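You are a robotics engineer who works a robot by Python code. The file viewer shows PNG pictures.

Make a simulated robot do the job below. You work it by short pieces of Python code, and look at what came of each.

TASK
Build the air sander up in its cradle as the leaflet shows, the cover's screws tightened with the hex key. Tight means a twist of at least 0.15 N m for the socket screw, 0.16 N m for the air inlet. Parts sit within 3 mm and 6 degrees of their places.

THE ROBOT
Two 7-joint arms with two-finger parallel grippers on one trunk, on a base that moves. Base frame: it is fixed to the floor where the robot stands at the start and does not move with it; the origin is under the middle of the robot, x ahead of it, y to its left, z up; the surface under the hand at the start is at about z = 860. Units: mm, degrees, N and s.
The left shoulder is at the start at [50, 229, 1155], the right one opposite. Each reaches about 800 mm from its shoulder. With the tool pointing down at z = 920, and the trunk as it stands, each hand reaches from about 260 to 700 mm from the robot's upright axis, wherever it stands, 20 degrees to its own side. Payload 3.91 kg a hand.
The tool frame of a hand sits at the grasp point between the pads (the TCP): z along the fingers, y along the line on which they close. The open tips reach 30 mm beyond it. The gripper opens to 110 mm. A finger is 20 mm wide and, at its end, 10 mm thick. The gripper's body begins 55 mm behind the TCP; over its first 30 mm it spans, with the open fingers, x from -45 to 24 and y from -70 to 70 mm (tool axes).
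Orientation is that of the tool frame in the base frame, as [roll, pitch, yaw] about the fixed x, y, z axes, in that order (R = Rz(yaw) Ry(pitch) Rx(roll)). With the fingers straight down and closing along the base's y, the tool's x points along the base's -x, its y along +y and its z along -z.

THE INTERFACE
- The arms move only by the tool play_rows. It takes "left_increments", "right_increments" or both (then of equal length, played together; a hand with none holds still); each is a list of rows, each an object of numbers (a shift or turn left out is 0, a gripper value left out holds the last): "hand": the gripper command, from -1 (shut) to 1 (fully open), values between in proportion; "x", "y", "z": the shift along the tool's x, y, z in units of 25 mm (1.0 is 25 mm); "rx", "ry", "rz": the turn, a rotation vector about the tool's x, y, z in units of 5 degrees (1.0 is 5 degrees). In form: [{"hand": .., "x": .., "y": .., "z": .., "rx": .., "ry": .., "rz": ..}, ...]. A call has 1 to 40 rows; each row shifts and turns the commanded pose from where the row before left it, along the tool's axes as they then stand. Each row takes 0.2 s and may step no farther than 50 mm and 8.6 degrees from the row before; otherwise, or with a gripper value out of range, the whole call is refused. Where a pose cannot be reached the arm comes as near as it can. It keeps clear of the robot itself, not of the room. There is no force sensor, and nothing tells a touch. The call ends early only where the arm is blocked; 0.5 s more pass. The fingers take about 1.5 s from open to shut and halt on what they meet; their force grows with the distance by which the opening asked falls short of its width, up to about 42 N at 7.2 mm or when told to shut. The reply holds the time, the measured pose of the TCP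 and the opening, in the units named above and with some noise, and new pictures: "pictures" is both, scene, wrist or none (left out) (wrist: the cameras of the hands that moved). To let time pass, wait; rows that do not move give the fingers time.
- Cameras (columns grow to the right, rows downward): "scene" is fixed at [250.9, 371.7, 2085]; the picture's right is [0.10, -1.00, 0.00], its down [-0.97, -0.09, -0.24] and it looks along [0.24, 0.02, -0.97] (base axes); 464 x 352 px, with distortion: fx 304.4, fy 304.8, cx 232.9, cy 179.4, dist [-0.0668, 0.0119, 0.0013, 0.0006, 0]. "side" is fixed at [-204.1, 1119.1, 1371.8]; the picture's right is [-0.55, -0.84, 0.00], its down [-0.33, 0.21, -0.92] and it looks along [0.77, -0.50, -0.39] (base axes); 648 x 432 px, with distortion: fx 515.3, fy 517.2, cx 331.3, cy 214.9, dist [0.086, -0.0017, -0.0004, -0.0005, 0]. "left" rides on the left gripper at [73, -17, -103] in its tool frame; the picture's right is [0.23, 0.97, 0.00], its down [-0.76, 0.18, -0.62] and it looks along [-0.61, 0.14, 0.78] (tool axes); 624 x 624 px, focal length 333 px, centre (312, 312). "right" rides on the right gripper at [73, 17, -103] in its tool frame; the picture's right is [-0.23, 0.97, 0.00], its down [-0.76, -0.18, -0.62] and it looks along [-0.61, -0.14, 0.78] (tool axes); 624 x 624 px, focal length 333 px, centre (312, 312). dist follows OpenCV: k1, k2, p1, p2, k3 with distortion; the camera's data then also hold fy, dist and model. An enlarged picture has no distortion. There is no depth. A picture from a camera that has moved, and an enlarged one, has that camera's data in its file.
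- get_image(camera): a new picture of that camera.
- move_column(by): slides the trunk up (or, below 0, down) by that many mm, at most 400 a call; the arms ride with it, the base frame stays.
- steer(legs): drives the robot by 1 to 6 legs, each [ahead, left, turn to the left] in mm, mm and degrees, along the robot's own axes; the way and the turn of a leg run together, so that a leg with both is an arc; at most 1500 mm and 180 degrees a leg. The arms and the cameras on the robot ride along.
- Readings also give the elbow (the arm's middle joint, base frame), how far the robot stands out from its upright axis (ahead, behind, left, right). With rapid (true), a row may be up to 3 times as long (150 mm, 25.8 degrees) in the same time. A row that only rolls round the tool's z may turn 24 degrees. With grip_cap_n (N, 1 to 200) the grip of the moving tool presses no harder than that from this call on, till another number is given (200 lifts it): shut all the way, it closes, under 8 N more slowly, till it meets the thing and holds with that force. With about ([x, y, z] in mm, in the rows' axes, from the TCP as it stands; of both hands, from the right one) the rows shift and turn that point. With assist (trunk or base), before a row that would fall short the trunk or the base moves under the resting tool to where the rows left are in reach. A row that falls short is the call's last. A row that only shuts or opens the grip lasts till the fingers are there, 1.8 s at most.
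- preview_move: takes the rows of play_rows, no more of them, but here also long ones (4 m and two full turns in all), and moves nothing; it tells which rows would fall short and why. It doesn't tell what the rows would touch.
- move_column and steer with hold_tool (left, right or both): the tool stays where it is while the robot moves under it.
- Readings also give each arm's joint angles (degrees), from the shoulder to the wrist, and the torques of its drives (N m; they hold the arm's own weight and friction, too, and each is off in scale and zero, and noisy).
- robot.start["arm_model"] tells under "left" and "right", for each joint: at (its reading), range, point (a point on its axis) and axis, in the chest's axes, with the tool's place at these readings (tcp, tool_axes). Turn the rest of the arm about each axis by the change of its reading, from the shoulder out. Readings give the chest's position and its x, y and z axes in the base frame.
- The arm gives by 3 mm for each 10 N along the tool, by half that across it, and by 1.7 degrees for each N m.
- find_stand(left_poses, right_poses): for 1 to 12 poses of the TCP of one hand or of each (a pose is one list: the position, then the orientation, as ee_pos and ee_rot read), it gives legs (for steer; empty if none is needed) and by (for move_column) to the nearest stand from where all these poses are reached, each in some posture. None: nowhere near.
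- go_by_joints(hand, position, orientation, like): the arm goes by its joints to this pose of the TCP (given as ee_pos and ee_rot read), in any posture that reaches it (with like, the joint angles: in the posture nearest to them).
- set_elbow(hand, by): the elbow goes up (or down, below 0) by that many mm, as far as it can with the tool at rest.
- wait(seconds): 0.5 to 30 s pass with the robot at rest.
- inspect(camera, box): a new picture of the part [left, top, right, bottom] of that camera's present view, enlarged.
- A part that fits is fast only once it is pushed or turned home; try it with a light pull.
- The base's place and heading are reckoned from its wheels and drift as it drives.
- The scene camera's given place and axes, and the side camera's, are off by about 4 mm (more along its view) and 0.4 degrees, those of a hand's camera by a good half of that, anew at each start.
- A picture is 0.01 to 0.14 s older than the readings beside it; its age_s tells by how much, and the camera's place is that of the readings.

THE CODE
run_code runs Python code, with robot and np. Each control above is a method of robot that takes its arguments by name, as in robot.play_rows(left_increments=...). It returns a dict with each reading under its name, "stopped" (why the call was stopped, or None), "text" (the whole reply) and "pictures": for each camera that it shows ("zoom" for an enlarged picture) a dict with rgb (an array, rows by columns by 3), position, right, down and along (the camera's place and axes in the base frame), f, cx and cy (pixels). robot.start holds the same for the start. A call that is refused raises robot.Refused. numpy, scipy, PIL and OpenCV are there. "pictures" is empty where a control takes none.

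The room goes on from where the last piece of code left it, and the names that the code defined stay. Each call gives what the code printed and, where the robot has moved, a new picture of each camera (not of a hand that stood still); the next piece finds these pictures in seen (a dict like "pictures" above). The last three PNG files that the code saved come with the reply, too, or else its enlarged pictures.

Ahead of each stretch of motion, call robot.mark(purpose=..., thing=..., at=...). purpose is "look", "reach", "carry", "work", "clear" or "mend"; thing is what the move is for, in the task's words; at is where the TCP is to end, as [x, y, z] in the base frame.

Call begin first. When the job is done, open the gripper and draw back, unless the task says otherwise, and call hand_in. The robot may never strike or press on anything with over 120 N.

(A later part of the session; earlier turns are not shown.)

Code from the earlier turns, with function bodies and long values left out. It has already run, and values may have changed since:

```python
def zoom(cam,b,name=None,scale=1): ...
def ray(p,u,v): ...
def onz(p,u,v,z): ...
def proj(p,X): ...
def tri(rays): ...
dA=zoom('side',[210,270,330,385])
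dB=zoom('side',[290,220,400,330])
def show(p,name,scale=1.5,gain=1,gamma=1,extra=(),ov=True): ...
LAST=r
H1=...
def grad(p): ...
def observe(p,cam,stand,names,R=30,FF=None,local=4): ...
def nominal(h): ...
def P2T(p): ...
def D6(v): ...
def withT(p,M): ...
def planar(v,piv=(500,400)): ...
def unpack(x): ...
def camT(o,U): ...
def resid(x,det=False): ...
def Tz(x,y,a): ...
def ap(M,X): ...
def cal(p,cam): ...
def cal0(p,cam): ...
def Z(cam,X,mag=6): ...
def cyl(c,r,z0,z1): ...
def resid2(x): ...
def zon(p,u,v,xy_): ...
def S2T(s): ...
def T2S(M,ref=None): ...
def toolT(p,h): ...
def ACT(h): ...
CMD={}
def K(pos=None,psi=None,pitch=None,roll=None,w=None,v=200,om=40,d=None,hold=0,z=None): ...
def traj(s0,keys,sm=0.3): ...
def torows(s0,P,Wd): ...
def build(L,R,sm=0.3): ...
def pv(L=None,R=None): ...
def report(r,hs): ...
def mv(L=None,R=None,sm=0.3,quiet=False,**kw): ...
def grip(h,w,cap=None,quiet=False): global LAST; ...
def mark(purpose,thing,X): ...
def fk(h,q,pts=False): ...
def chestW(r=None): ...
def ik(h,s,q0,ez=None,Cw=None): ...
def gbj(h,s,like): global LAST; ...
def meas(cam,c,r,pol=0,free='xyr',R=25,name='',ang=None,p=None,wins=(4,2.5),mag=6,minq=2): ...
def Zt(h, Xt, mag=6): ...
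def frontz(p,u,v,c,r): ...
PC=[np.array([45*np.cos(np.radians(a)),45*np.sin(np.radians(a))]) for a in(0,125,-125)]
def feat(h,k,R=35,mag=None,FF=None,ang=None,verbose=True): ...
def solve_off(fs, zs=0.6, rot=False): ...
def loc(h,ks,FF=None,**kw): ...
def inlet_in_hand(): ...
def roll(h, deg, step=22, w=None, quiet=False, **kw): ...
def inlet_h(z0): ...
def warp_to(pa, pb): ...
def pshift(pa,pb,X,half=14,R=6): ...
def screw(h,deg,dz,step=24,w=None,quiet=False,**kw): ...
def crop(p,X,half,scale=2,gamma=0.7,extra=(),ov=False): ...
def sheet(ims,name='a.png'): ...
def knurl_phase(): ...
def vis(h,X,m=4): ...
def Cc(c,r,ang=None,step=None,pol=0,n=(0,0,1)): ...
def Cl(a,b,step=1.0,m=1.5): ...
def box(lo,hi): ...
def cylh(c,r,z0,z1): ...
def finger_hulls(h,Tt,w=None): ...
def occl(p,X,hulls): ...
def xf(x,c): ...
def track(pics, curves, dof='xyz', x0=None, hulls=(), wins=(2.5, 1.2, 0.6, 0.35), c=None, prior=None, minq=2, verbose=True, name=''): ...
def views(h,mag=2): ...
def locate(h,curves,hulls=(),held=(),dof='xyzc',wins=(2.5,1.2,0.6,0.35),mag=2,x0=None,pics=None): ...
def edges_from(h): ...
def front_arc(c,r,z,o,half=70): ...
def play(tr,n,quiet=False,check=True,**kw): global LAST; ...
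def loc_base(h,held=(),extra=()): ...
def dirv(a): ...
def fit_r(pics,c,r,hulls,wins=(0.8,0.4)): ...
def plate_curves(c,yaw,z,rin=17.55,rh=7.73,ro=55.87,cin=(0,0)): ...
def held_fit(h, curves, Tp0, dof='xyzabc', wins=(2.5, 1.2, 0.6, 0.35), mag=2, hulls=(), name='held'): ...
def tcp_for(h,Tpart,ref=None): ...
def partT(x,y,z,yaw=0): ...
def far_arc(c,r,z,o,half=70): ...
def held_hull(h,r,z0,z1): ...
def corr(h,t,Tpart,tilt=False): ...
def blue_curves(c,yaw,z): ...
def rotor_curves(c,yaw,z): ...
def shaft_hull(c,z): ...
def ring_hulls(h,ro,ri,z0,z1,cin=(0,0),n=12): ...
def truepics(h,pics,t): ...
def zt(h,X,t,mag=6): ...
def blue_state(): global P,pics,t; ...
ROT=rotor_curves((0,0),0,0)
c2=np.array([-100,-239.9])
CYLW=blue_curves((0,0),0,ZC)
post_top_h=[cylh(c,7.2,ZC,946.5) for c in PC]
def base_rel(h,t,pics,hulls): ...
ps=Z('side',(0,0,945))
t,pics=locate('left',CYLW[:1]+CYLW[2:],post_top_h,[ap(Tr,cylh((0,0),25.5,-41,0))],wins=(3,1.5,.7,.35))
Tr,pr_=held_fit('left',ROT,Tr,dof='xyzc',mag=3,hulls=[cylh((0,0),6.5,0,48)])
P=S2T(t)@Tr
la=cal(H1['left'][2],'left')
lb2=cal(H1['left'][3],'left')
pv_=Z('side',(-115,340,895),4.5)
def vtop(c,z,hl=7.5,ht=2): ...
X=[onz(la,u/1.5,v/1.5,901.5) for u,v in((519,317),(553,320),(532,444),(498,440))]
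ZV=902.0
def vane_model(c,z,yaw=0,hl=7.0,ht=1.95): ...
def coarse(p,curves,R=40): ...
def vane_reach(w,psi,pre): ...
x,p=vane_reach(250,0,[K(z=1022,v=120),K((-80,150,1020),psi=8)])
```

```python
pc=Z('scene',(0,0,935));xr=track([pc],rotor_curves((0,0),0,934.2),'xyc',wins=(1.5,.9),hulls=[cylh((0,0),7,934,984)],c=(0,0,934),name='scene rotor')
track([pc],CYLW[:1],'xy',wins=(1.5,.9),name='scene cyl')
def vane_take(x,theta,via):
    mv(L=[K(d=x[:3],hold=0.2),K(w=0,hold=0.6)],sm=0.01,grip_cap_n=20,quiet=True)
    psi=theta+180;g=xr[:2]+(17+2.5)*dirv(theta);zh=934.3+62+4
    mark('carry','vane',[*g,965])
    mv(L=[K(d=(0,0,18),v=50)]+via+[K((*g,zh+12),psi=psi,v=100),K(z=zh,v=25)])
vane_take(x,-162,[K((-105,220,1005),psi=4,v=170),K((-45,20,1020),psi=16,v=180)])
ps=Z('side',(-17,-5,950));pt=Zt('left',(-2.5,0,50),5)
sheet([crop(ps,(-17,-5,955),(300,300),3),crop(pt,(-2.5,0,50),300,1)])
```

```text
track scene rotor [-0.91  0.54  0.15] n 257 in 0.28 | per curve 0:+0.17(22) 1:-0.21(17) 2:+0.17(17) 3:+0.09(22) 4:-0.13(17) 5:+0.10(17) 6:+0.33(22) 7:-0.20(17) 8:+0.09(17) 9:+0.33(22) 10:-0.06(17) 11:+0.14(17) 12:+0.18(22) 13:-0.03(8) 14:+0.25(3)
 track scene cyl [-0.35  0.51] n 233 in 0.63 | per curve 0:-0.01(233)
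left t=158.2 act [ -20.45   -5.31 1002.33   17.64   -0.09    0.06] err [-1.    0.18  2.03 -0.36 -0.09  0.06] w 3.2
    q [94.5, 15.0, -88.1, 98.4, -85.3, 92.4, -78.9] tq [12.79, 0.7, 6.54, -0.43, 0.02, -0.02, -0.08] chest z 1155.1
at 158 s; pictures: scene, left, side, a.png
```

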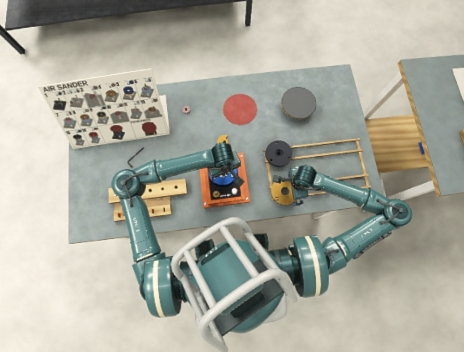

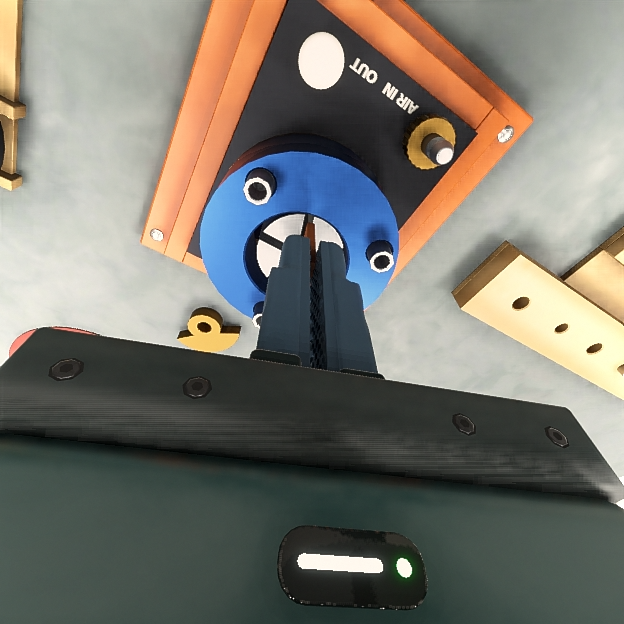

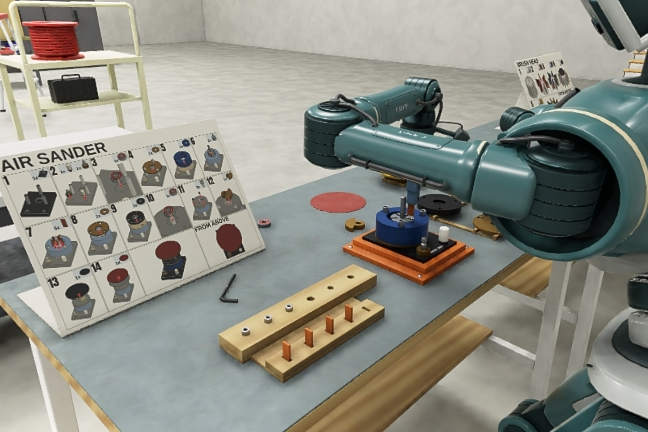

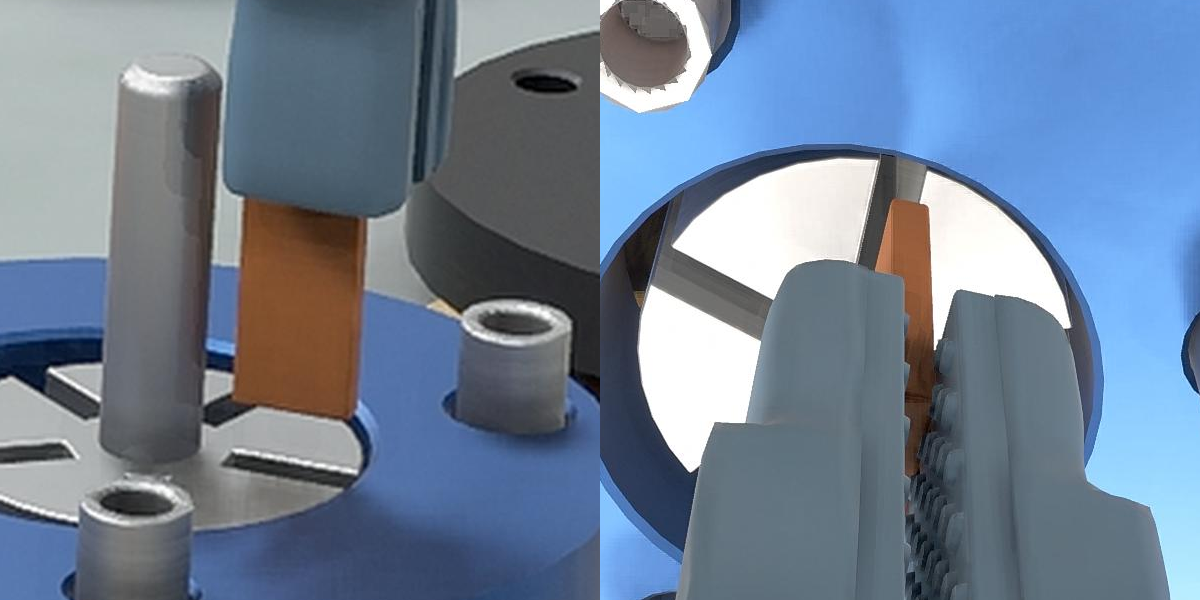

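```python
ZR=934.0
def rotor_state(h,t,x0,hulls=()):
    p=zt(h,(0,0,ZR),t,4.2);Hs=finger_hulls(h,S2T(t))+[cylh((0,0),7.2,ZR,984)]+list(hulls)
    x=track([p],rotor_curves((0,0),0,ZR),'xyc',x0=x0,hulls=Hs,wins=(1.2,.6,.3),c=(0,0,ZR),name='rotor');return x,p
def vane_in_hand(L=39.6,ztop=22.0):
    pt=Zt('left',(2,0,50),6);zb=ztop+L
    m=[Cl((4.5,-1.95,zb),(4.5,1.95,zb),0.15,0.5),Cl((4.5,1.95,zb),(4.5,1.95,38),0.5,1),Cl((4.5,-1.95,zb),(4.5,-1.95,42),0.5,1)]
    x=track([pt],m,'xy',wins=(1.2,.6,.25),name='vane in hand');return x,pt
vh=[box((-10.5,-2.5,21),(5.5,2.5,63))]
t,pics=locate('left',CYLW[:1]+CYLW[2:],post_top_h+[cylh((0,0),7,ZR,984)],vh,wins=(3,1.5,.7,.35))
XR,p=rotor_state('left',t,np.array([-0.7,0,0,0,0,0.2]),[ap(S2T(t),vh[0])])
xv,pt=vane_in_hand()
Tt=S2T(t);vb=ap(Tt,(-2.5+xv[0],xv[1],61.6));print('vane bottom centre',vb,'slot',XR[:2]+17*dirv(-162+XR[5]))
# side check
xs=track([ps],rotor_curves((0,0),0,ZR),'xy',wins=(1.5,.7),hulls=[cylh((0,0),7,ZR,984),cylh(PC[1],7,ZR,947),ap(Tt,vh[0])],c=(0,0,ZR),name='side rotor')
q=lambda x,z:ap(Tt,(x+xv[0],1.95+xv[1],z))+np.r_[(xs-XR)[:2],0]
m=[Cl(q(-9.5,61.6),q(4.5,61.6),.5),Cl(q(-9.5,61.6),q(-9.5,36),.5)]
track([ps],m,'xz',wins=(2,1,.5),name='side vane')
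sheet([crop(p,(0,0,ZR),250,1,ov=True),crop(pt,(2,0,50),250,1,ov=True)])
```

```text
track  [ 0.17  0.31  0.24 -0.32] n 551 in 0.85 | per curve 0:-0.01(354) 1:+0.00(31) 2:+0.04(84) 3:+0.05(82)
 TRUE left [ -20.62   -5.62 1002.09   17.96   -0.09    0.06] true-cmd [-1.16 -0.13  1.79 -0.04 -0.09  0.06]
 track rotor [-0.62 -0.27  0.34] n 97 in 0.82 | per curve 3:+0.14(18) 6:+0.01(22) 8:+0.11(12) 9:+0.05(22) 10:-0.00(15) 11:-0.05(8)
 track vane in hand [ 1.17 -0.82] n 75 in 0.88 | per curve 0:-0.00(15) 1:+0.02(35) 2:-0.07(25)
vane bottom centre [-19.031  -5.899 940.492] slot [-16.761  -5.623]
 track side rotor [-1.27  1.67] n 174 in 0.56 | per curve 0:+0.15(18) 1:-0.06(17) 2:+0.12(17) 3:+0.04(19) 6:+0.42(6) 7:-0.26(17) 8:+0.04(17) 9:+0.22(7) 10:-0.03(2) 11:+0.03(5) 12:+0.02(22) 13:-0.04(10) 14:+0.31(17)
 track side vane [1.85 1.74] n 66 in 0.86 | per curve 0:+0.01(20) 1:+0.00(46)
at 158 s; pictures: a.png
```

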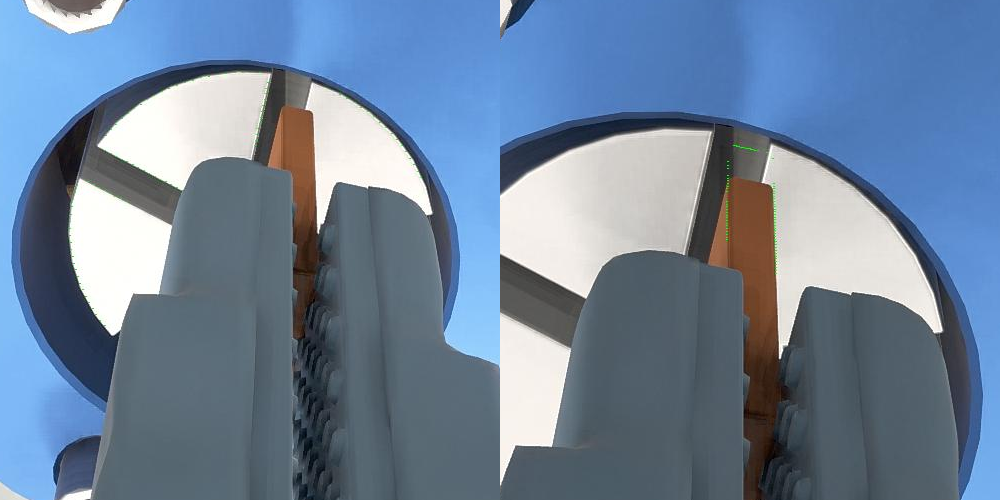

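```python
def orange(p):
    a=p['rgb'].astype(float);m=np.clip((a[...,0]-a[...,2])/(a[...,0]+a[...,2]+20)*600-60,0,120).astype(np.uint8)
    q={k:v for k,v in p.items() if not k.startswith('_') and k!='ov'};q['rgb']=np.repeat(m[...,None],3,-1);return q
def vane_in_hand(zb):
    pt=Zt('left',(2,0,50),6);po=orange(pt)
    m=[Cl((4.5,-1.9,zb),(4.5,1.9,zb),0.1,0.6),Cl((4.5,1.9,zb),(4.5,1.9,48),0.5,1),Cl((4.5,-1.9,zb),(0,-1.9,zb),0.3,0.6)]
    x=track([po],m,'xy',wins=(3.5,1.5,.5),name='vane in hand',minq=8);pt['ov']=po['ov'];return x,pt
xc=track([ps],[CYLW[0]],'xz',wins=(2,1,.5),hulls=post_top_h+[cylh((0,0),26,930,990)],name='side cyl')
xs=track([ps],rotor_curves((0,0),0,ZR),'xz',x0=XR,wins=(1.5,.7),hulls=[cylh((0,0),7,ZR,984),cylh(PC[1],7,ZR,947),ap(Tt,vh[0])],c=(0,0,ZR),name='side rotor')
for zb in(58,59,60,61):
    xv,pt=vane_in_hand(zb)
    q=lambda x,y,z:ap(Tt,(x+xv[0],y+xv[1],z))+xc[:3]
    m=[Cl(q(-9.5,1.9,zb),q(4.5,1.9,zb),.5),Cl(q(-9.5,1.9,zb),q(-9.5,1.9,36),.5),Cl(q(4.5,-1.9,zb),q(4.5,-1.9,38),.5)]
    track([orange(ps)],m,'xz',wins=(2,1,.5),name='side vane %g'%zb,minq=8)
sheet([crop(pt,(2,0,50),200,1,ov=True)])
```

```text
track side cyl [ 0.1  -0.34] n 165 in 0.90 | per curve 0:-0.01(165)
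 track side rotor [ 0.13 -1.  ] n 174 in 0.50 | per curve 0:+0.18(18) 1:-0.03(17) 2:+0.14(17) 3:+0.09(19) 6:+0.47(6) 7:-0.20(17) 8:+0.10(17) 9:+0.23(6) 10:+0.02(3) 11:+0.12(5) 12:+0.05(22) 13:+0.02(10) 14:+0.35(17)
 track vane in hand [ 0.   -0.55] n 53 in 1.00 | per curve 0:+0.00(26) 1:-0.04(16) 2:+0.06(11)
 track side vane 58 [ 1.44 -2.14] n 75 in 0.68 | per curve 0:+0.01(22) 1:+0.42(18) 2:-0.01(35)
 track vane in hand [-0.42 -0.43] n 55 in 1.00 | per curve 0:+0.00(26) 1:-0.04(18) 2:+0.09(11)
 track side vane 59 [ 0.9  -1.02] n 78 in 0.67 | per curve 0:+0.01(22) 1:+0.40(20) 2:-0.02(36)
 track vane in hand [-0.85 -0.31] n 57 in 0.91 | per curve 0:+0.00(26) 1:-0.03(20) 2:+0.12(11)
 track side vane 60 [-0.1   0.17] n 102 in 0.34 | per curve 0:-0.00(22) 1:+0.19(43) 2:-0.39(37)
 track vane in hand [-1.27 -0.19] n 59 in 0.83 | per curve 0:+0.00(26) 1:-0.03(22) 2:+0.15(11)
 track side vane 61 [-0.18  1.23] n 87 in 0.64 | per curve 0:+0.01(22) 1:+0.39(25) 2:-0.02(40)
at 158 s; pictures: a.png
```

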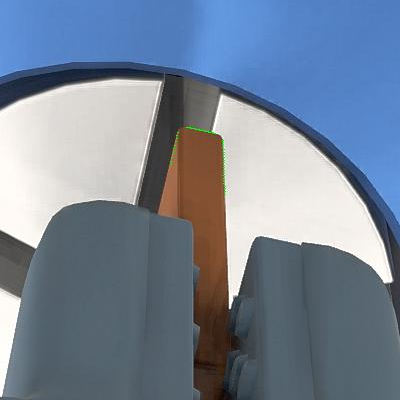

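```python
def vane_measure(theta,zb=60):
    global XR,t
    t,pics=locate('left',CYLW[:1]+CYLW[2:],post_top_h+[cylh((0,0),7,ZR,984)],vh,wins=(3,1.5,.7,.35))
    XR,p=rotor_state('left',t,XR,[ap(S2T(t),vh[0])]+VIN)
    xv,pt=vane_in_hand(zb);vb=ap(S2T(t),(-2.5+xv[0],xv[1],zb));tg=XR[:2]+17.15*dirv(theta+XR[5])
    dy=(theta+180+XR[5]-t[3]+180)%360-180
    print('vane end',vb.round(2),'to go',(tg-vb[:2]).round(2),'yaw',round(dy,2));return np.r_[tg-vb[:2],0,dy],vb,p,pt
VIN=[];ZR=933.9
d,vb,p,pt=vane_measure(-162)
r=mv(L=[K(d=d+[0,0,-3,0],hold=0.4),K(d=(0,0,-8.5),v=15)])
t,pics=locate('left',CYLW[:1]+CYLW[2:],post_top_h+[cylh((0,0),7,ZR,984)],vh,wins=(3,1.5,.7,.35))
ps=Z('side',(-17,-5,950));pt=Zt('left',(-2.5,0,50),5)
sheet([crop(ps,(-17,-5,945),200,3),crop(pt,(-2.5,0,55),200,1)])
```

```text
track  [ 0.16  0.31  0.24 -0.32] n 551 in 0.85 | per curve 0:-0.01(354) 1:+0.00(31) 2:+0.04(84) 3:+0.05(82)
 TRUE left [ -20.62   -5.62 1002.09   17.96   -0.09    0.06] true-cmd [-1.16 -0.13  1.79 -0.04 -0.09  0.06]
 track rotor [-0.6  -0.26  0.42] n 97 in 0.75 | per curve 3:+0.12(18) 6:+0.00(22) 8:+0.15(12) 9:+0.07(22) 10:+0.00(15) 11:-0.05(8)
 track vane in hand [-0.85 -0.32] n 57 in 0.95 | per curve 0:+0.00(26) 1:-0.03(20) 2:+0.11(11)
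vane end [-17.27  -4.8  942.1 ] to go [ 0.4  -0.88] yaw 0.47
left t=159.8 act [-19.48  -5.6  988.64  18.06   0.04  -0.03] err [-0.43  0.77 -0.16 -0.41  0.04 -0.03] w 3.2
    q [93.3, 14.9, -89.1, 98.4, -86.6, 91.3, -78.5] tq [13.19, 0.56, 6.36, -0.41, 0.02, -0.03, -0.01] chest z 1155.0
 track  [ 0.42  0.21 -0.67 -0.37] n 518 in 0.82 | per curve 0:-0.01(335) 1:+0.00(17) 2:+0.05(84) 3:+0.06(82)
 TRUE left [-19.91  -5.81 989.32  18.42   0.04  -0.03] true-cmd [-0.85  0.55  0.52 -0.04  0.04 -0.03]
at 160 s; pictures: scene, left, side, a.png
```

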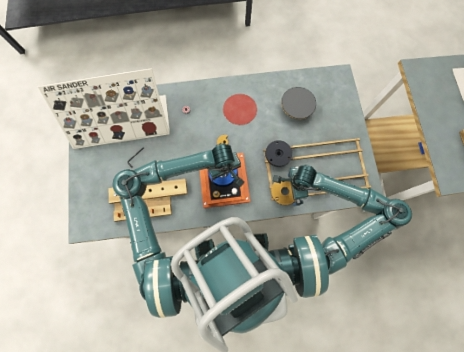

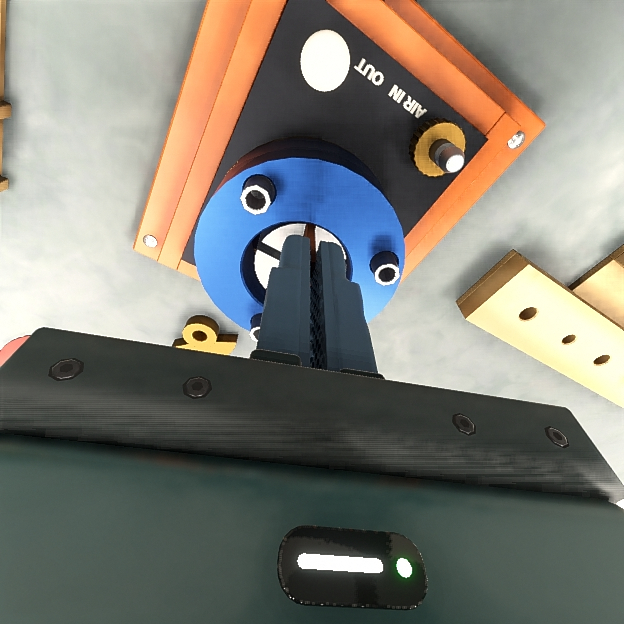

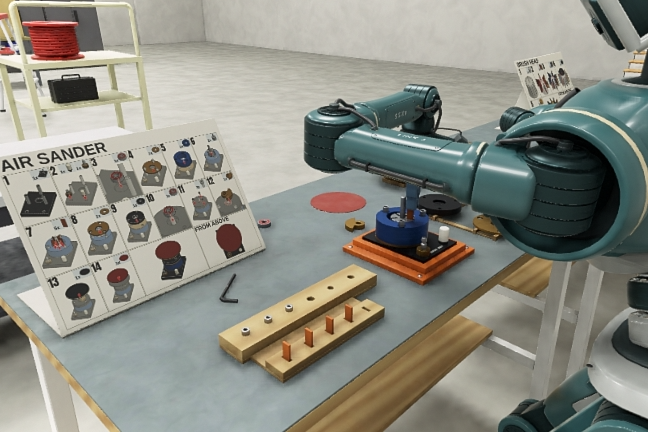

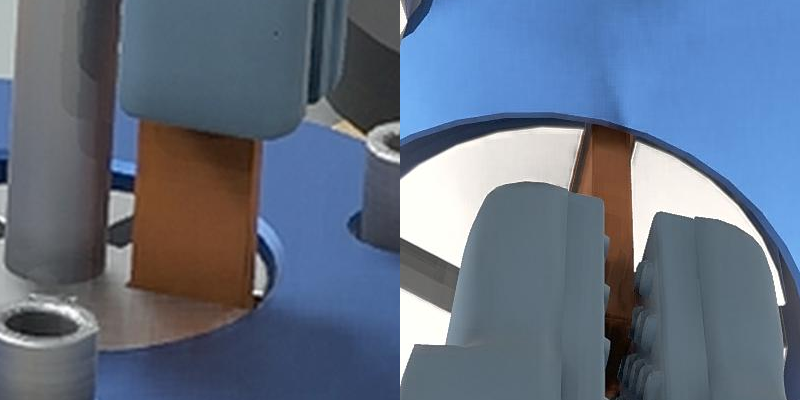

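```python
def vane_finish(t):
    mv(L=[K(d=(0,0,966.2-t[2]),v=40)],quiet=True)
    mark('clear','vane',CMD['left'][:3]+[0,0,45])
    grip('left',16,quiet=True)
    pt=Zt('left',(-2.5,0,31),5);ps=Z('side',(0,0,940));return [crop(ps,(0,0,940),200,2.5),crop(pt,(-2.5,0,31),200,1)]
sheet(vane_finish(t))
```

```text
at 162 s; pictures: scene, left, side, a.png
```

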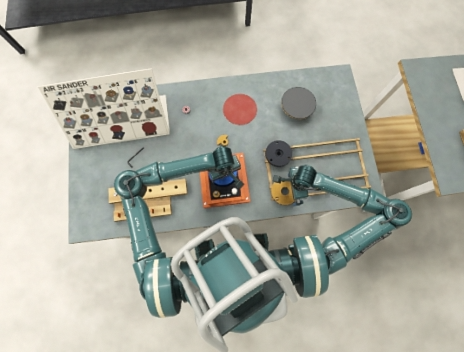

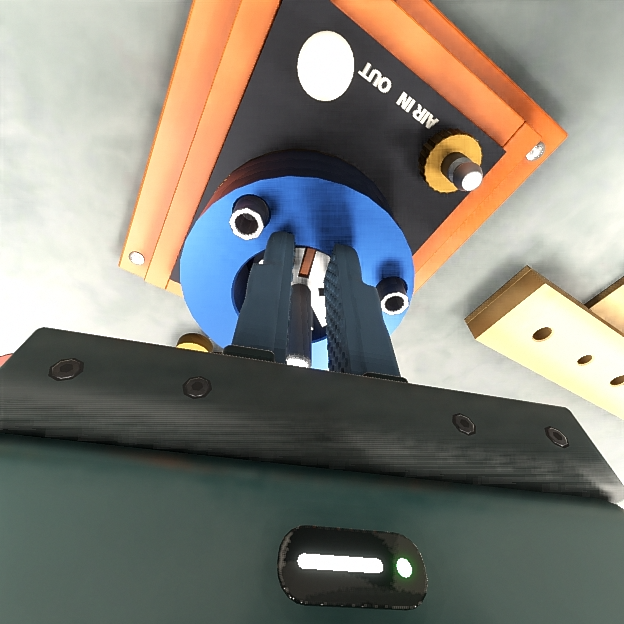

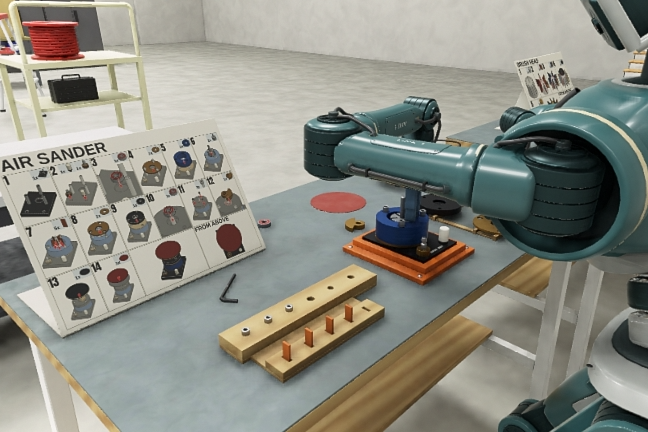

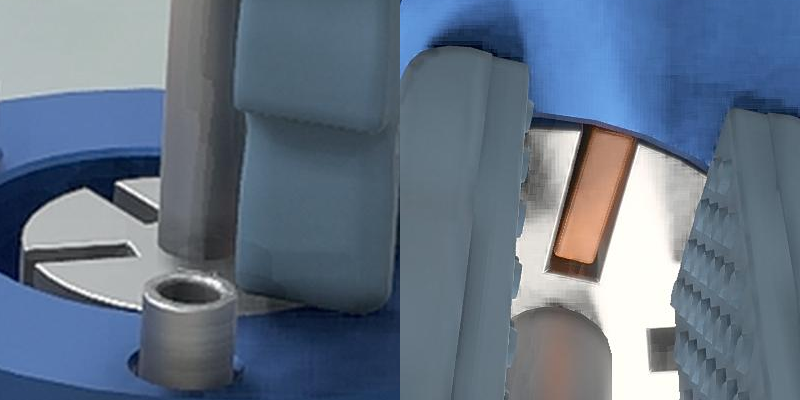

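```python
def vane_take(x,theta,psi,via):
    assert np.linalg.norm(x[:2])<3.5
    mv(L=[K(d=x[:3],hold=0.2),K(w=0,hold=0.6)],sm=0.01,grip_cap_n=20,quiet=True)
    assert 2<LAST['left_width']<5,LAST['left_width']
    g=XR[:2]+(17.15+3.0)*dirv(theta+XR[5]);zh=ZR+60+4.5
    mark('carry','vane',[*g,966])
    mv(L=[K(d=(0,0,18),v=50)]+via+[K((*g,zh+14),psi=psi+0.4,v=90),K(z=zh,v=22)])
def vane_insert(theta):
    d,vb,p,pt=vane_measure(theta);ims=[crop(p,(0,0,ZR),200,.8,ov=True),crop(pt,(2,0,50),200,1,ov=True)];sheet(ims)
    assert np.linalg.norm(d[:2])<3.5 and abs(d[3])<6
    if np.linalg.norm(d[:2])>1.6:
        mv(L=[K(d=d+[0,0,min(0,ZR+2.5-vb[2]),0],hold=0.4)],quiet=True);d,vb,p,pt=vane_measure(theta)
    mv(L=[K(d=d+[0,0,min(0,ZR+2-vb[2]),0],hold=0.4),K(d=(0,0,-5.5),v=15)])
    t,pics=locate('left',CYLW[:1]+CYLW[2:],post_top_h+[cylh((0,0),7,ZR,984)],vh,wins=(3,1.5,.7,.35))
    print('depth',ZR-(t[2]-60));assert ZR-(t[2]-60)>1.8
    sheet(ims+vane_finish(t))
x,p=vane_reach(295,0,[K(z=1000,v=120),K((-80,150,1005),psi=8)])
vane_take(x,126,-54,[K((-100,250,1010),psi=-12,v=170),K((-25,45,1020),psi=-50,v=170)])
vane_insert(126)
```

```text
left t=165.5 act [-117.63  295.56  923.     -0.27   -0.17   -0.03] err [-0.13  0.56 -1.   -0.27 -0.17 -0.03] w 19.9
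    q [81.6, 79.6, -90.8, 134.9, -97.6, 84.5, -124.8] tq [6.32, 1.67, 5.02, 0.31, 0.04, -0.03, -0.11] chest z 1155.6
 track vane [ 2.33 -0.27] n 100 in 0.84 | per curve 0:-0.06(40) 1:-0.02(9) 2:-0.03(43) 3:-0.23(8)
left t=171.4 act [-13.03  17.19 998.58 -53.76  -0.36   0.08] err [-0.47  1.24  0.18 -0.16 -0.36  0.08] w 3.1
    q [93.3, 18.9, -86.9, 100.0, -86.5, 93.2, -152.5] tq [13.01, 0.43, 6.32, -0.19, 0.03, -0.08, -0.12] chest z 1151.2
 track  [-0.31  0.56  0.09 -0.37] n 501 in 0.81 | per curve 0:-0.01(341) 2:+0.06(74) 3:+0.04(86)
 TRUE left [-12.72  16.63 998.49 -53.39  -0.36   0.08] true-cmd [-0.16  0.68  0.09  0.21 -0.36  0.08]
 track rotor [-0.64  0.42 -0.01] n 91 in 0.91 | per curve 0:+0.05(17) 3:-0.02(22) 5:+0.05(11) 6:+0.09(21) 7:-0.01(13) 8:-0.01(7)
 track vane in hand [ 1.63 -0.16] n 57 in 1.00 | per curve 0:+0.00(26) 1:-0.03(20) 2:+0.06(11)
vane end [-12.04  15.59 938.49] to go [ 1.32 -1.29] yaw -0.62
 track  [ 0.63  2.69 -0.54 -0.37] n 491 in 0.83 | per curve 0:-0.02(337) 2:+0.05(66) 3:+0.03(88)
 TRUE left [-11.79  15.41 997.43 -53.89  -0.36   0.08] true-cmd [-0.55  0.74  1.12  0.33 -0.36  0.08]
 track rotor [-0.64  0.45  0.05] n 94 in 0.88 | per curve 0:+0.03(22) 3:-0.02(22) 4:+0.15(1) 5:+0.06(7) 6:+0.10(21) 7:-0.01(13) 8:-0.00(8)
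 track vane in hand [ 1.63 -0.14] n 57 in 1.00 | per curve 0:+0.00(26) 1:-0.03(20) 2:+0.04(11)
vane end [-11.1   14.36 937.43] to go [ 0.37 -0.04] yaw -0.06
left t=173.7 act [-11.91  15.85 989.67 -54.2   -0.51   0.04] err [-1.04  1.23  0.39  0.08 -0.51  0.04] w 3.1
    q [92.6, 18.5, -87.5, 99.6, -87.3, 92.5, -153.2] tq [13.06, 0.37, 6.31, -0.28, 0.0, -0.06, -0.03] chest z 1151.2
 track  [-0.53  0.8  -1.18 -0.25] n 494 in 0.80 | per curve 0:-0.01(332) 2:+0.06(76) 3:+0.04(86)
 TRUE left [-11.38  15.05 990.84 -53.95  -0.51   0.04] true-cmd [-0.51  0.43  1.57  0.33 -0.51  0.04]
depth 3.0577855070032456
at 176 s; pictures: scene, left, side, a.png
```

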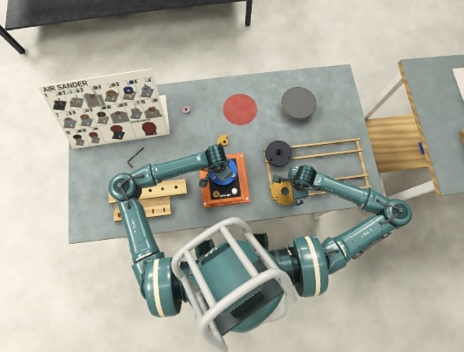

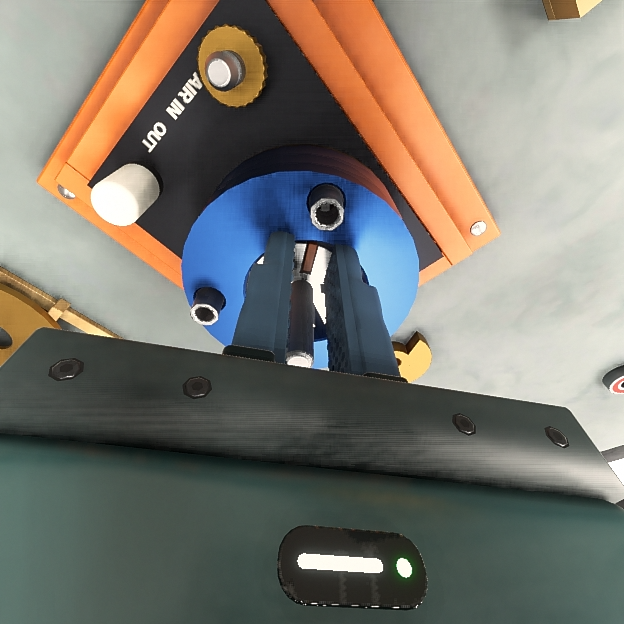

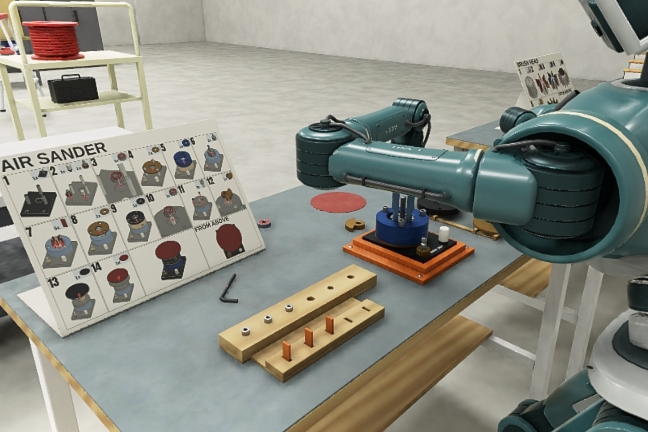

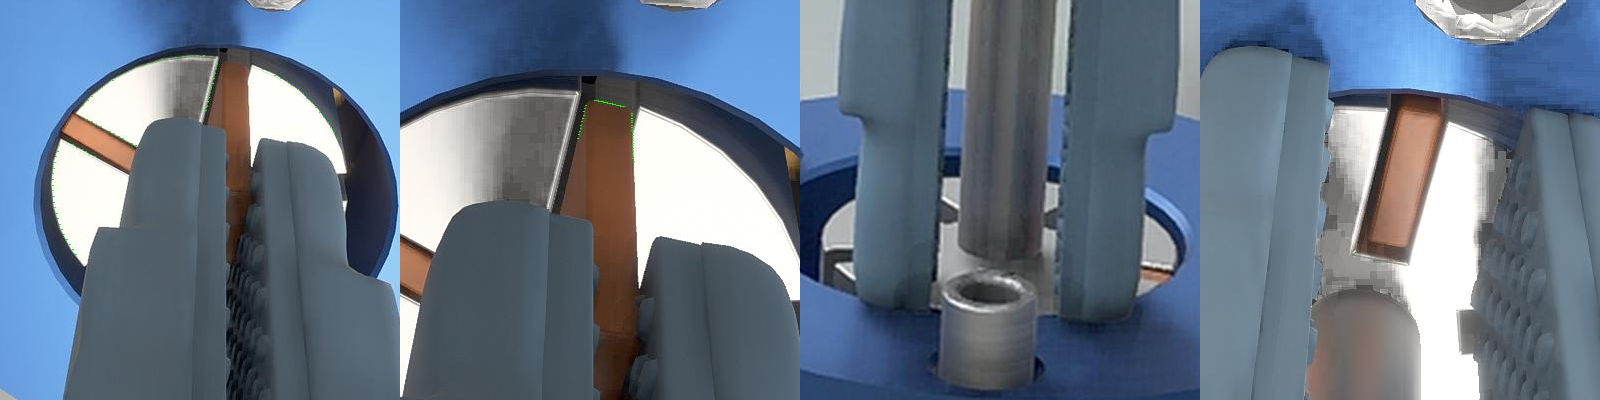

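```python
x,p=vane_reach(340,0,[K(z=1000,v=120),K((-75,170,1005),psi=-15)])
x[0]*=0.5
vane_take(x,-90,90,[K((-105,290,1015),psi=20,v=170),K((-55,10,1022),psi=72,v=180),K((-22,-26,1020),psi=86,v=110)])
vane_insert(-90)
```

```text
left t=179.3 act [-117.51  341.79  923.99   -0.12   -0.2     0.12] err [-0.01  1.79 -0.01 -0.12 -0.2   0.12] w 20.0
    q [80.2, 87.0, -89.4, 131.8, -96.8, 83.5, -135.0] tq [5.53, 1.94, 5.19, 0.59, 0.02, -0.06, -0.13] chest z 1157.9
 track vane [ 1.25 -1.08] n 102 in 0.76 | per curve 0:-0.11(41) 1:-0.03(9) 2:-0.02(43) 3:-0.09(9)
left t=185.4 act [ -0.8  -18.91 999.11  90.02   0.37  -0.07] err [-0.17  0.79  0.71 -0.38  0.37 -0.07] w 2.7
    q [93.6, 12.0, -88.0, 92.2, -86.4, 92.3, -9.7] tq [13.62, 0.78, 6.65, -0.33, 0.01, -0.06, -0.01] chest z 1155.9
 track  [ 0.27  0.33 -0.17 -0.22] n 521 in 0.82 | per curve 0:-0.01(355) 1:+0.04(84) 3:+0.04(82)
 TRUE left [ -1.06 -19.25 999.28  90.25   0.37  -0.07] true-cmd [-0.44  0.45  0.88 -0.15  0.37 -0.07]
 track rotor [-0.32  0.09 -0.25] n 94 in 1.00 | per curve 6:+0.02(17) 9:+0.00(22) 11:+0.02(11) 12:+0.02(22) 13:+0.01(14) 14:-0.06(8)
 track vane in hand [ 0.01 -0.03] n 57 in 0.91 | per curve 0:+0.01(26) 1:-0.02(20) 2:+0.12(11)
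vane end [ -0.96 -17.14 939.26] to go [0.57 0.08] yaw -0.5
left t=186.8 act [  0.61 -20.65 989.94  89.98   0.29   0.02] err [ 0.66 -1.03  0.4   0.08  0.29  0.02] w 2.7
    q [92.8, 11.7, -88.7, 91.9, -87.1, 91.6, -9.8] tq [13.39, -0.03, 6.37, -0.35, -0.13, -0.03, -0.05] chest z 1155.9
 track  [ 0.7  -0.27 -0.53 -0.24] n 502 in 0.80 | per curve 0:-0.01(342) 1:+0.06(76) 3:+0.04(84)
 TRUE left [ -0.1  -20.39 990.47  90.22   0.29   0.02] true-cmd [-0.05 -0.77  0.94  0.32  0.29  0.02]
depth 3.4284832981618365
at 189 s; pictures: scene, left, side, a.png
```

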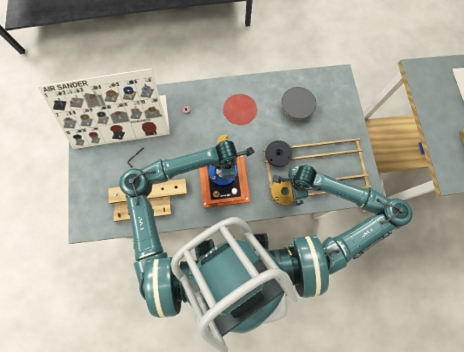

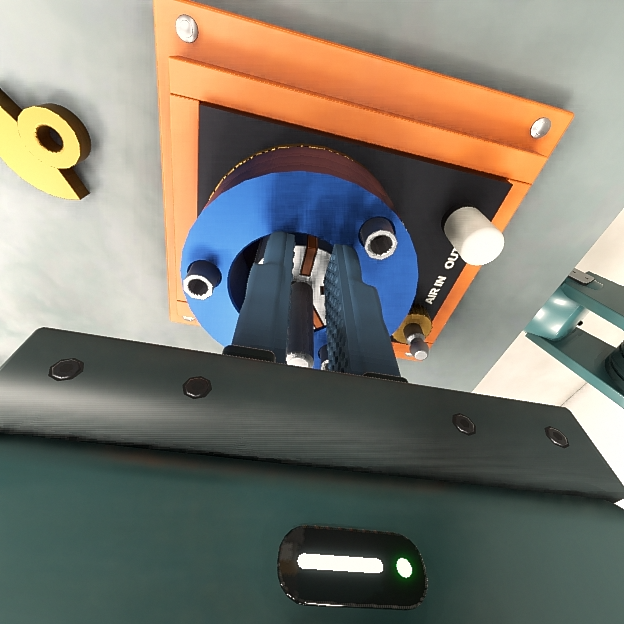

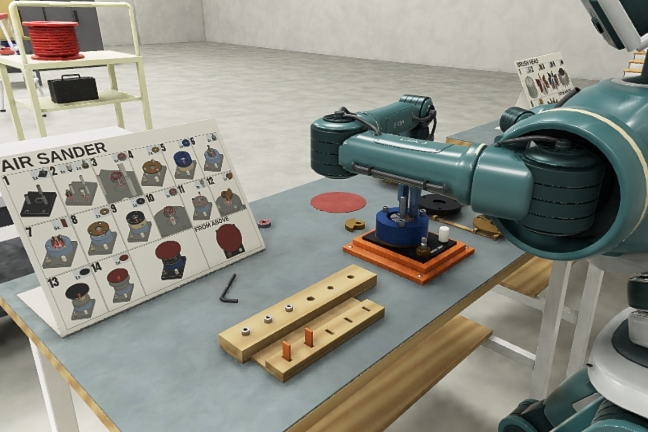

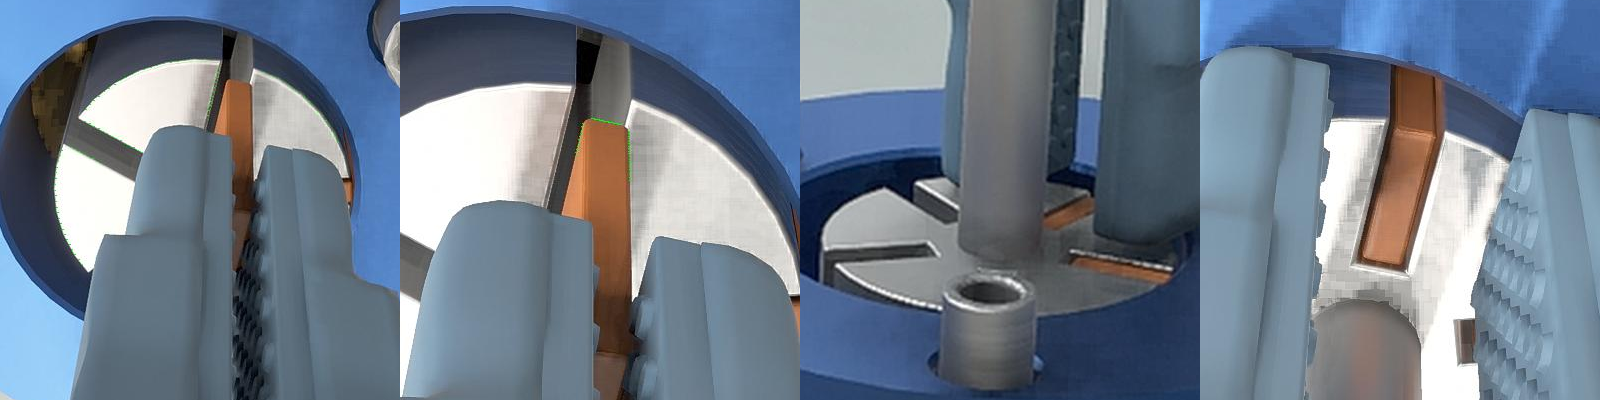

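```python
x,p=vane_reach(385,180,[K(z=1025,v=130,psi=96),K((-75,200,1015),psi=145)])
x[0]*=0.5
vane_take(x,-18,162,[K((-90,330,1015),psi=176,v=170),K((22,60,1022),psi=165,v=190),K((22,5,1020),psi=163,v=110)])
vane_insert(-18)
```

```text
left t=193.1 act [-112.59  385.67  924.54  179.46    0.08    0.14] err [-0.09  0.67  0.54 -0.54  0.08  0.14] w 20.0
    q [85.7, 91.8, -94.4, 126.4, -95.1, 82.7, 34.3] tq [5.51, 1.04, 5.95, 0.31, 0.09, 0.05, -0.08] chest z 1157.1
 track vane [-0.12 -0.79] n 98 in 0.81 | per curve 0:-0.02(43) 1:-0.06(6) 2:-0.09(40) 3:-0.01(9)
left t=199.3 act [ 18.87  -4.31 999.52 162.16   0.19  -0.14] err [ 0.05  1.91  1.12 -0.24  0.19 -0.14] w 2.7
    q [94.5, 13.4, -88.9, 89.7, -85.9, 92.1, 58.4] tq [13.67, -0.04, 6.72, -0.49, -0.01, -0.02, -0.04] chest z 1154.0
 track  [ 0.43  0.92  0.01 -0.19] n 491 in 0.80 | per curve 0:-0.02(323) 1:+0.05(68) 2:+0.02(68) 3:+0.02(32)
 TRUE left [ 18.44  -5.23 999.51 162.35   0.19  -0.14] true-cmd [-0.38  0.99  1.11 -0.05  0.19 -0.14]
 track rotor [-0.17  0.19  0.69] n 78 in 0.77 | per curve 0:+0.20(14) 1:-0.04(13) 2:+0.12(7) 9:+0.02(22) 12:-0.00(22)
 track vane in hand [ 0.12 -0.03] n 57 in 1.00 | per curve 0:+0.03(26) 1:-0.03(20) 2:+0.11(11)
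vane end [ 16.41  -4.4  939.5 ] to go [-0.21 -0.51] yaw 0.34
left t=200.8 act [ 17.13  -4.56 990.23 162.55   0.3    0.05] err [-1.48  2.17  0.93 -0.19  0.3   0.05] w 2.7
    q [93.6, 13.6, -89.5, 90.1, -86.7, 91.1, 59.1] tq [13.2, 1.02, 5.96, -0.45, 0.03, 0.25, -0.09] chest z 1154.0
 track  [-0.64  0.68  0.12 -0.28] n 411 in 0.76 | per curve 0:-0.01(323) 1:+0.07(42) 2:+0.04(46)
 TRUE left [ 17.77  -5.24 990.11 162.83   0.3    0.05] true-cmd [-0.84  1.49  0.81  0.09  0.3   0.05]
depth 3.79222392426675
at 203 s; pictures: scene, left, side, a.png
```

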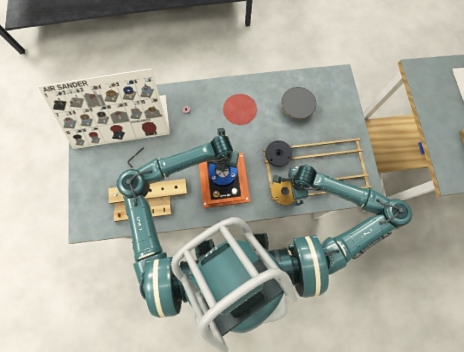

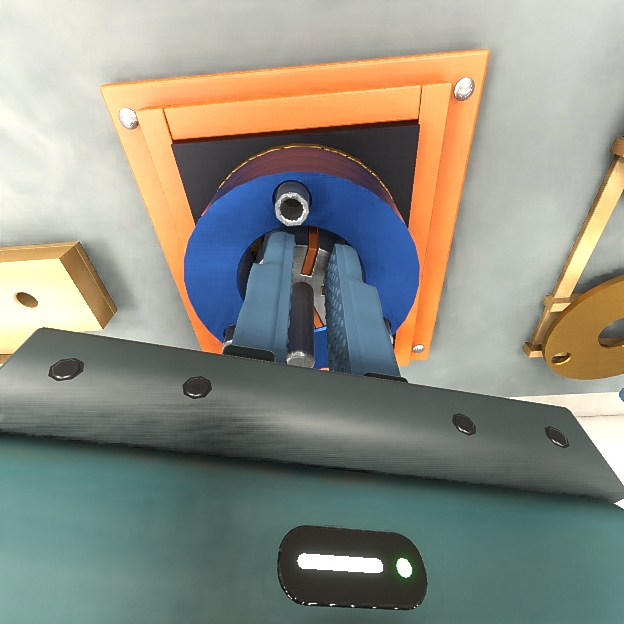

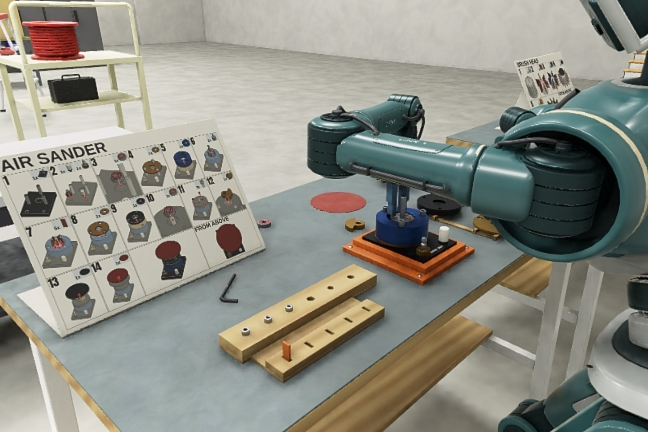

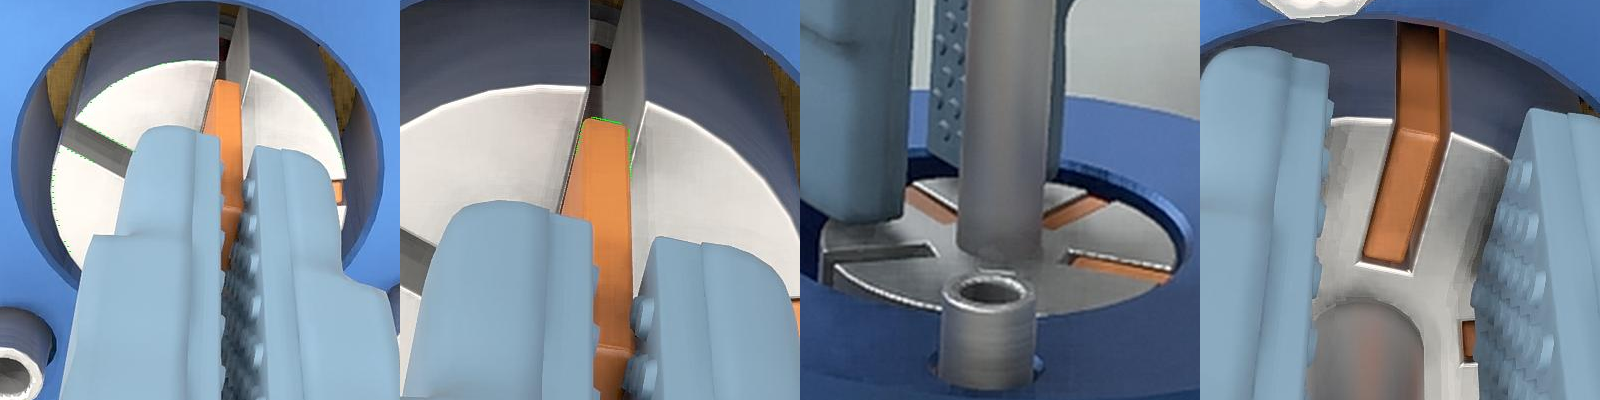

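```python
x,p=vane_reach(430,180,[K(z=1025,v=130),K((-60,220,1015),psi=172)])
x[0]*=0.5
vane_take(x,54,234,[K((-95,370,1015),psi=188,v=170),K((12,60,1022),psi=230,v=190)])
vane_insert(54)
```

```text
left t=207.0 act [-111.21  430.85  924.    180.      0.31    0.29] err [ 1.29  0.85 -0.   -0.    0.31  0.29] w 20.3
    q [81.2, 95.7, -90.1, 120.6, -93.7, 81.5, 25.0] tq [4.41, 1.05, 5.78, 0.13, 0.05, -0.08, -0.08] chest z 1158.5
 track vane [-0.9 -0.5] n 102 in 0.65 | per curve 0:-0.02(43) 1:+0.16(9) 2:-0.14(41) 3:+0.01(9)
left t=213.3 act [ 11.2   16.87 999.91 233.98  -0.03  -0.06] err [-0.28  0.23  1.51 -0.42 -0.03 -0.06] w 3.1
    q [95.1, 17.6, -89.4, 94.0, -85.0, 91.8, 130.4] tq [13.42, 0.11, 6.3, -0.42, 0.03, -0.08, -0.03] chest z 1153.7
 track  [-1.05 -0.19 -0.68 -0.28] n 478 in 0.79 | per curve 0:+0.00(352) 1:+0.04(62) 2:+0.05(64)
 TRUE left [  12.25   17.06 1000.59  234.26   -0.03   -0.06] true-cmd [ 0.77  0.42  2.19 -0.14 -0.03 -0.06]
 track rotor [-0.21  0.65  0.71] n 85 in 0.92 | per curve 0:-0.01(22) 2:+0.01(4) 3:+0.07(20) 4:-0.02(14) 5:+0.03(8) 12:+0.03(17)
 track vane in hand [-0.7  -0.12] n 57 in 1.00 | per curve 0:+0.01(26) 1:-0.03(20) 2:+0.07(11)
vane end [ 10.21  14.55 940.59] to go [-0.51  0.1 ] yaw 0.45
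left t=214.8 act [ 11.75  18.95 989.64 234.4   -0.03   0.01] err [ 0.79  2.22  1.43 -0.45 -0.03  0.01] w 3.1
    q [94.1, 17.7, -90.1, 94.5, -86.1, 90.8, 131.1] tq [13.47, 0.23, 6.54, -0.85, 0.04, -0.04, -0.08] chest z 1153.7
 track  [ 0.49  1.75  0.19 -0.3 ] n 507 in 0.77 | per curve 0:-0.00(339) 1:+0.04(86) 2:+0.06(82)
 TRUE left [ 11.27  17.2  989.45 234.71  -0.03   0.01] true-cmd [ 0.31  0.47  1.24 -0.15 -0.03  0.01]
depth 4.452665297354997
at 217 s; pictures: scene, left, side, a.png
```

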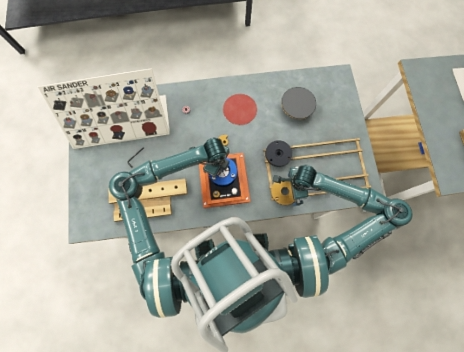

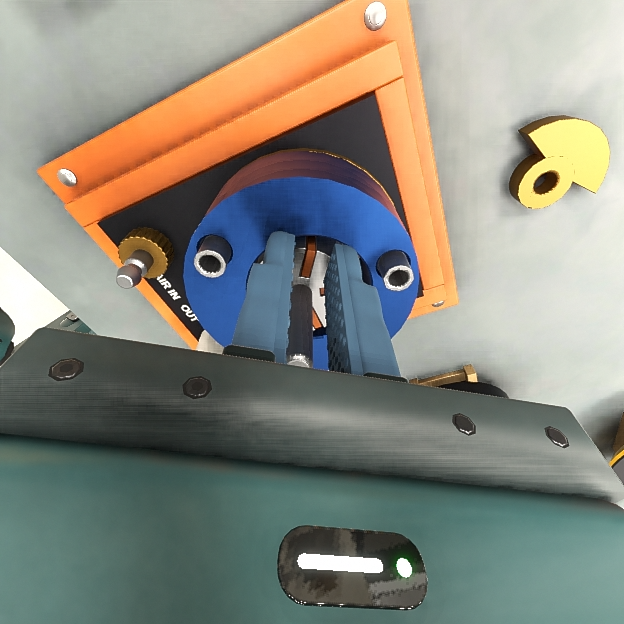

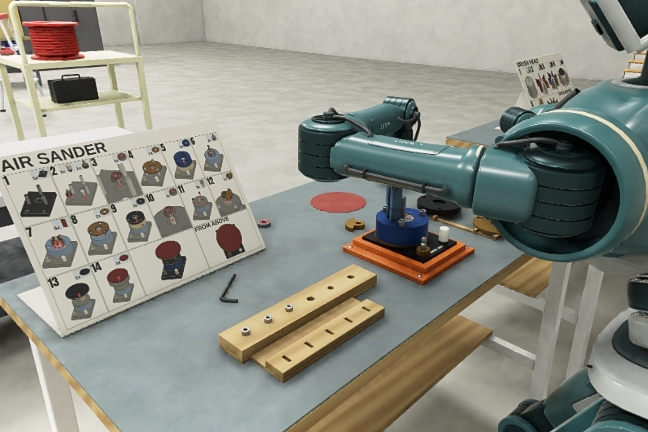

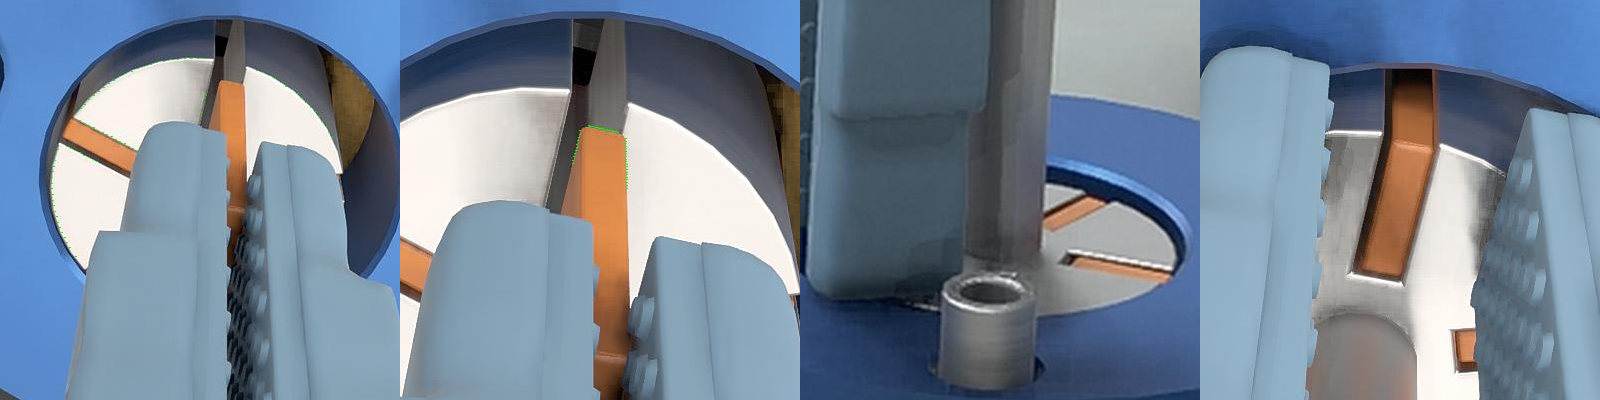

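```python
tl,pics=locate('left',CYLW[:1]+CYLW[2:],post_top_h+[cylh((0,0),7,ZR,984)],(),wins=(3,1.5,.7,.35))
t,pics=locate('right',plate_curves(c2,0.15,874.45),wins=(3,1.5,.7,.35))
pb_=cal(zoom('side',[500,200,648,432]),'side')
ex=[np.array([[u,0,z] for z in(700,860,1100)]) for u in(-330,-300,-270,-240)]+[np.array([[-200,w,858] for w in(-300,300)])]
show(pb_,'a.png',1.5,extra=ex)
```

```text
track  [-0.13  0.79  0.95 -0.34] n 419 in 0.78 | per curve 0:-0.01(275) 1:+0.04(74) 2:+0.04(70)
 TRUE left [ 11.63  17.94 965.52 234.77  -0.03   0.11] true-cmd [ 0.67  1.2   0.56 -0.08 -0.03  0.11]
 track  [ 1.34 -1.58  0.11 -0.13] n 1071 in 0.81 | per curve 0:-0.03(394) 1:-0.00(307) 2:-0.02(135) 3:-0.03(107) 4:-0.04(128)
 TRUE right [-100.31 -269.11  915.3   -90.03   -0.2     0.17] true-cmd [-0.31  0.79  0.3  -0.03 -0.2   0.17]
at 217 s; pictures: a.png
```

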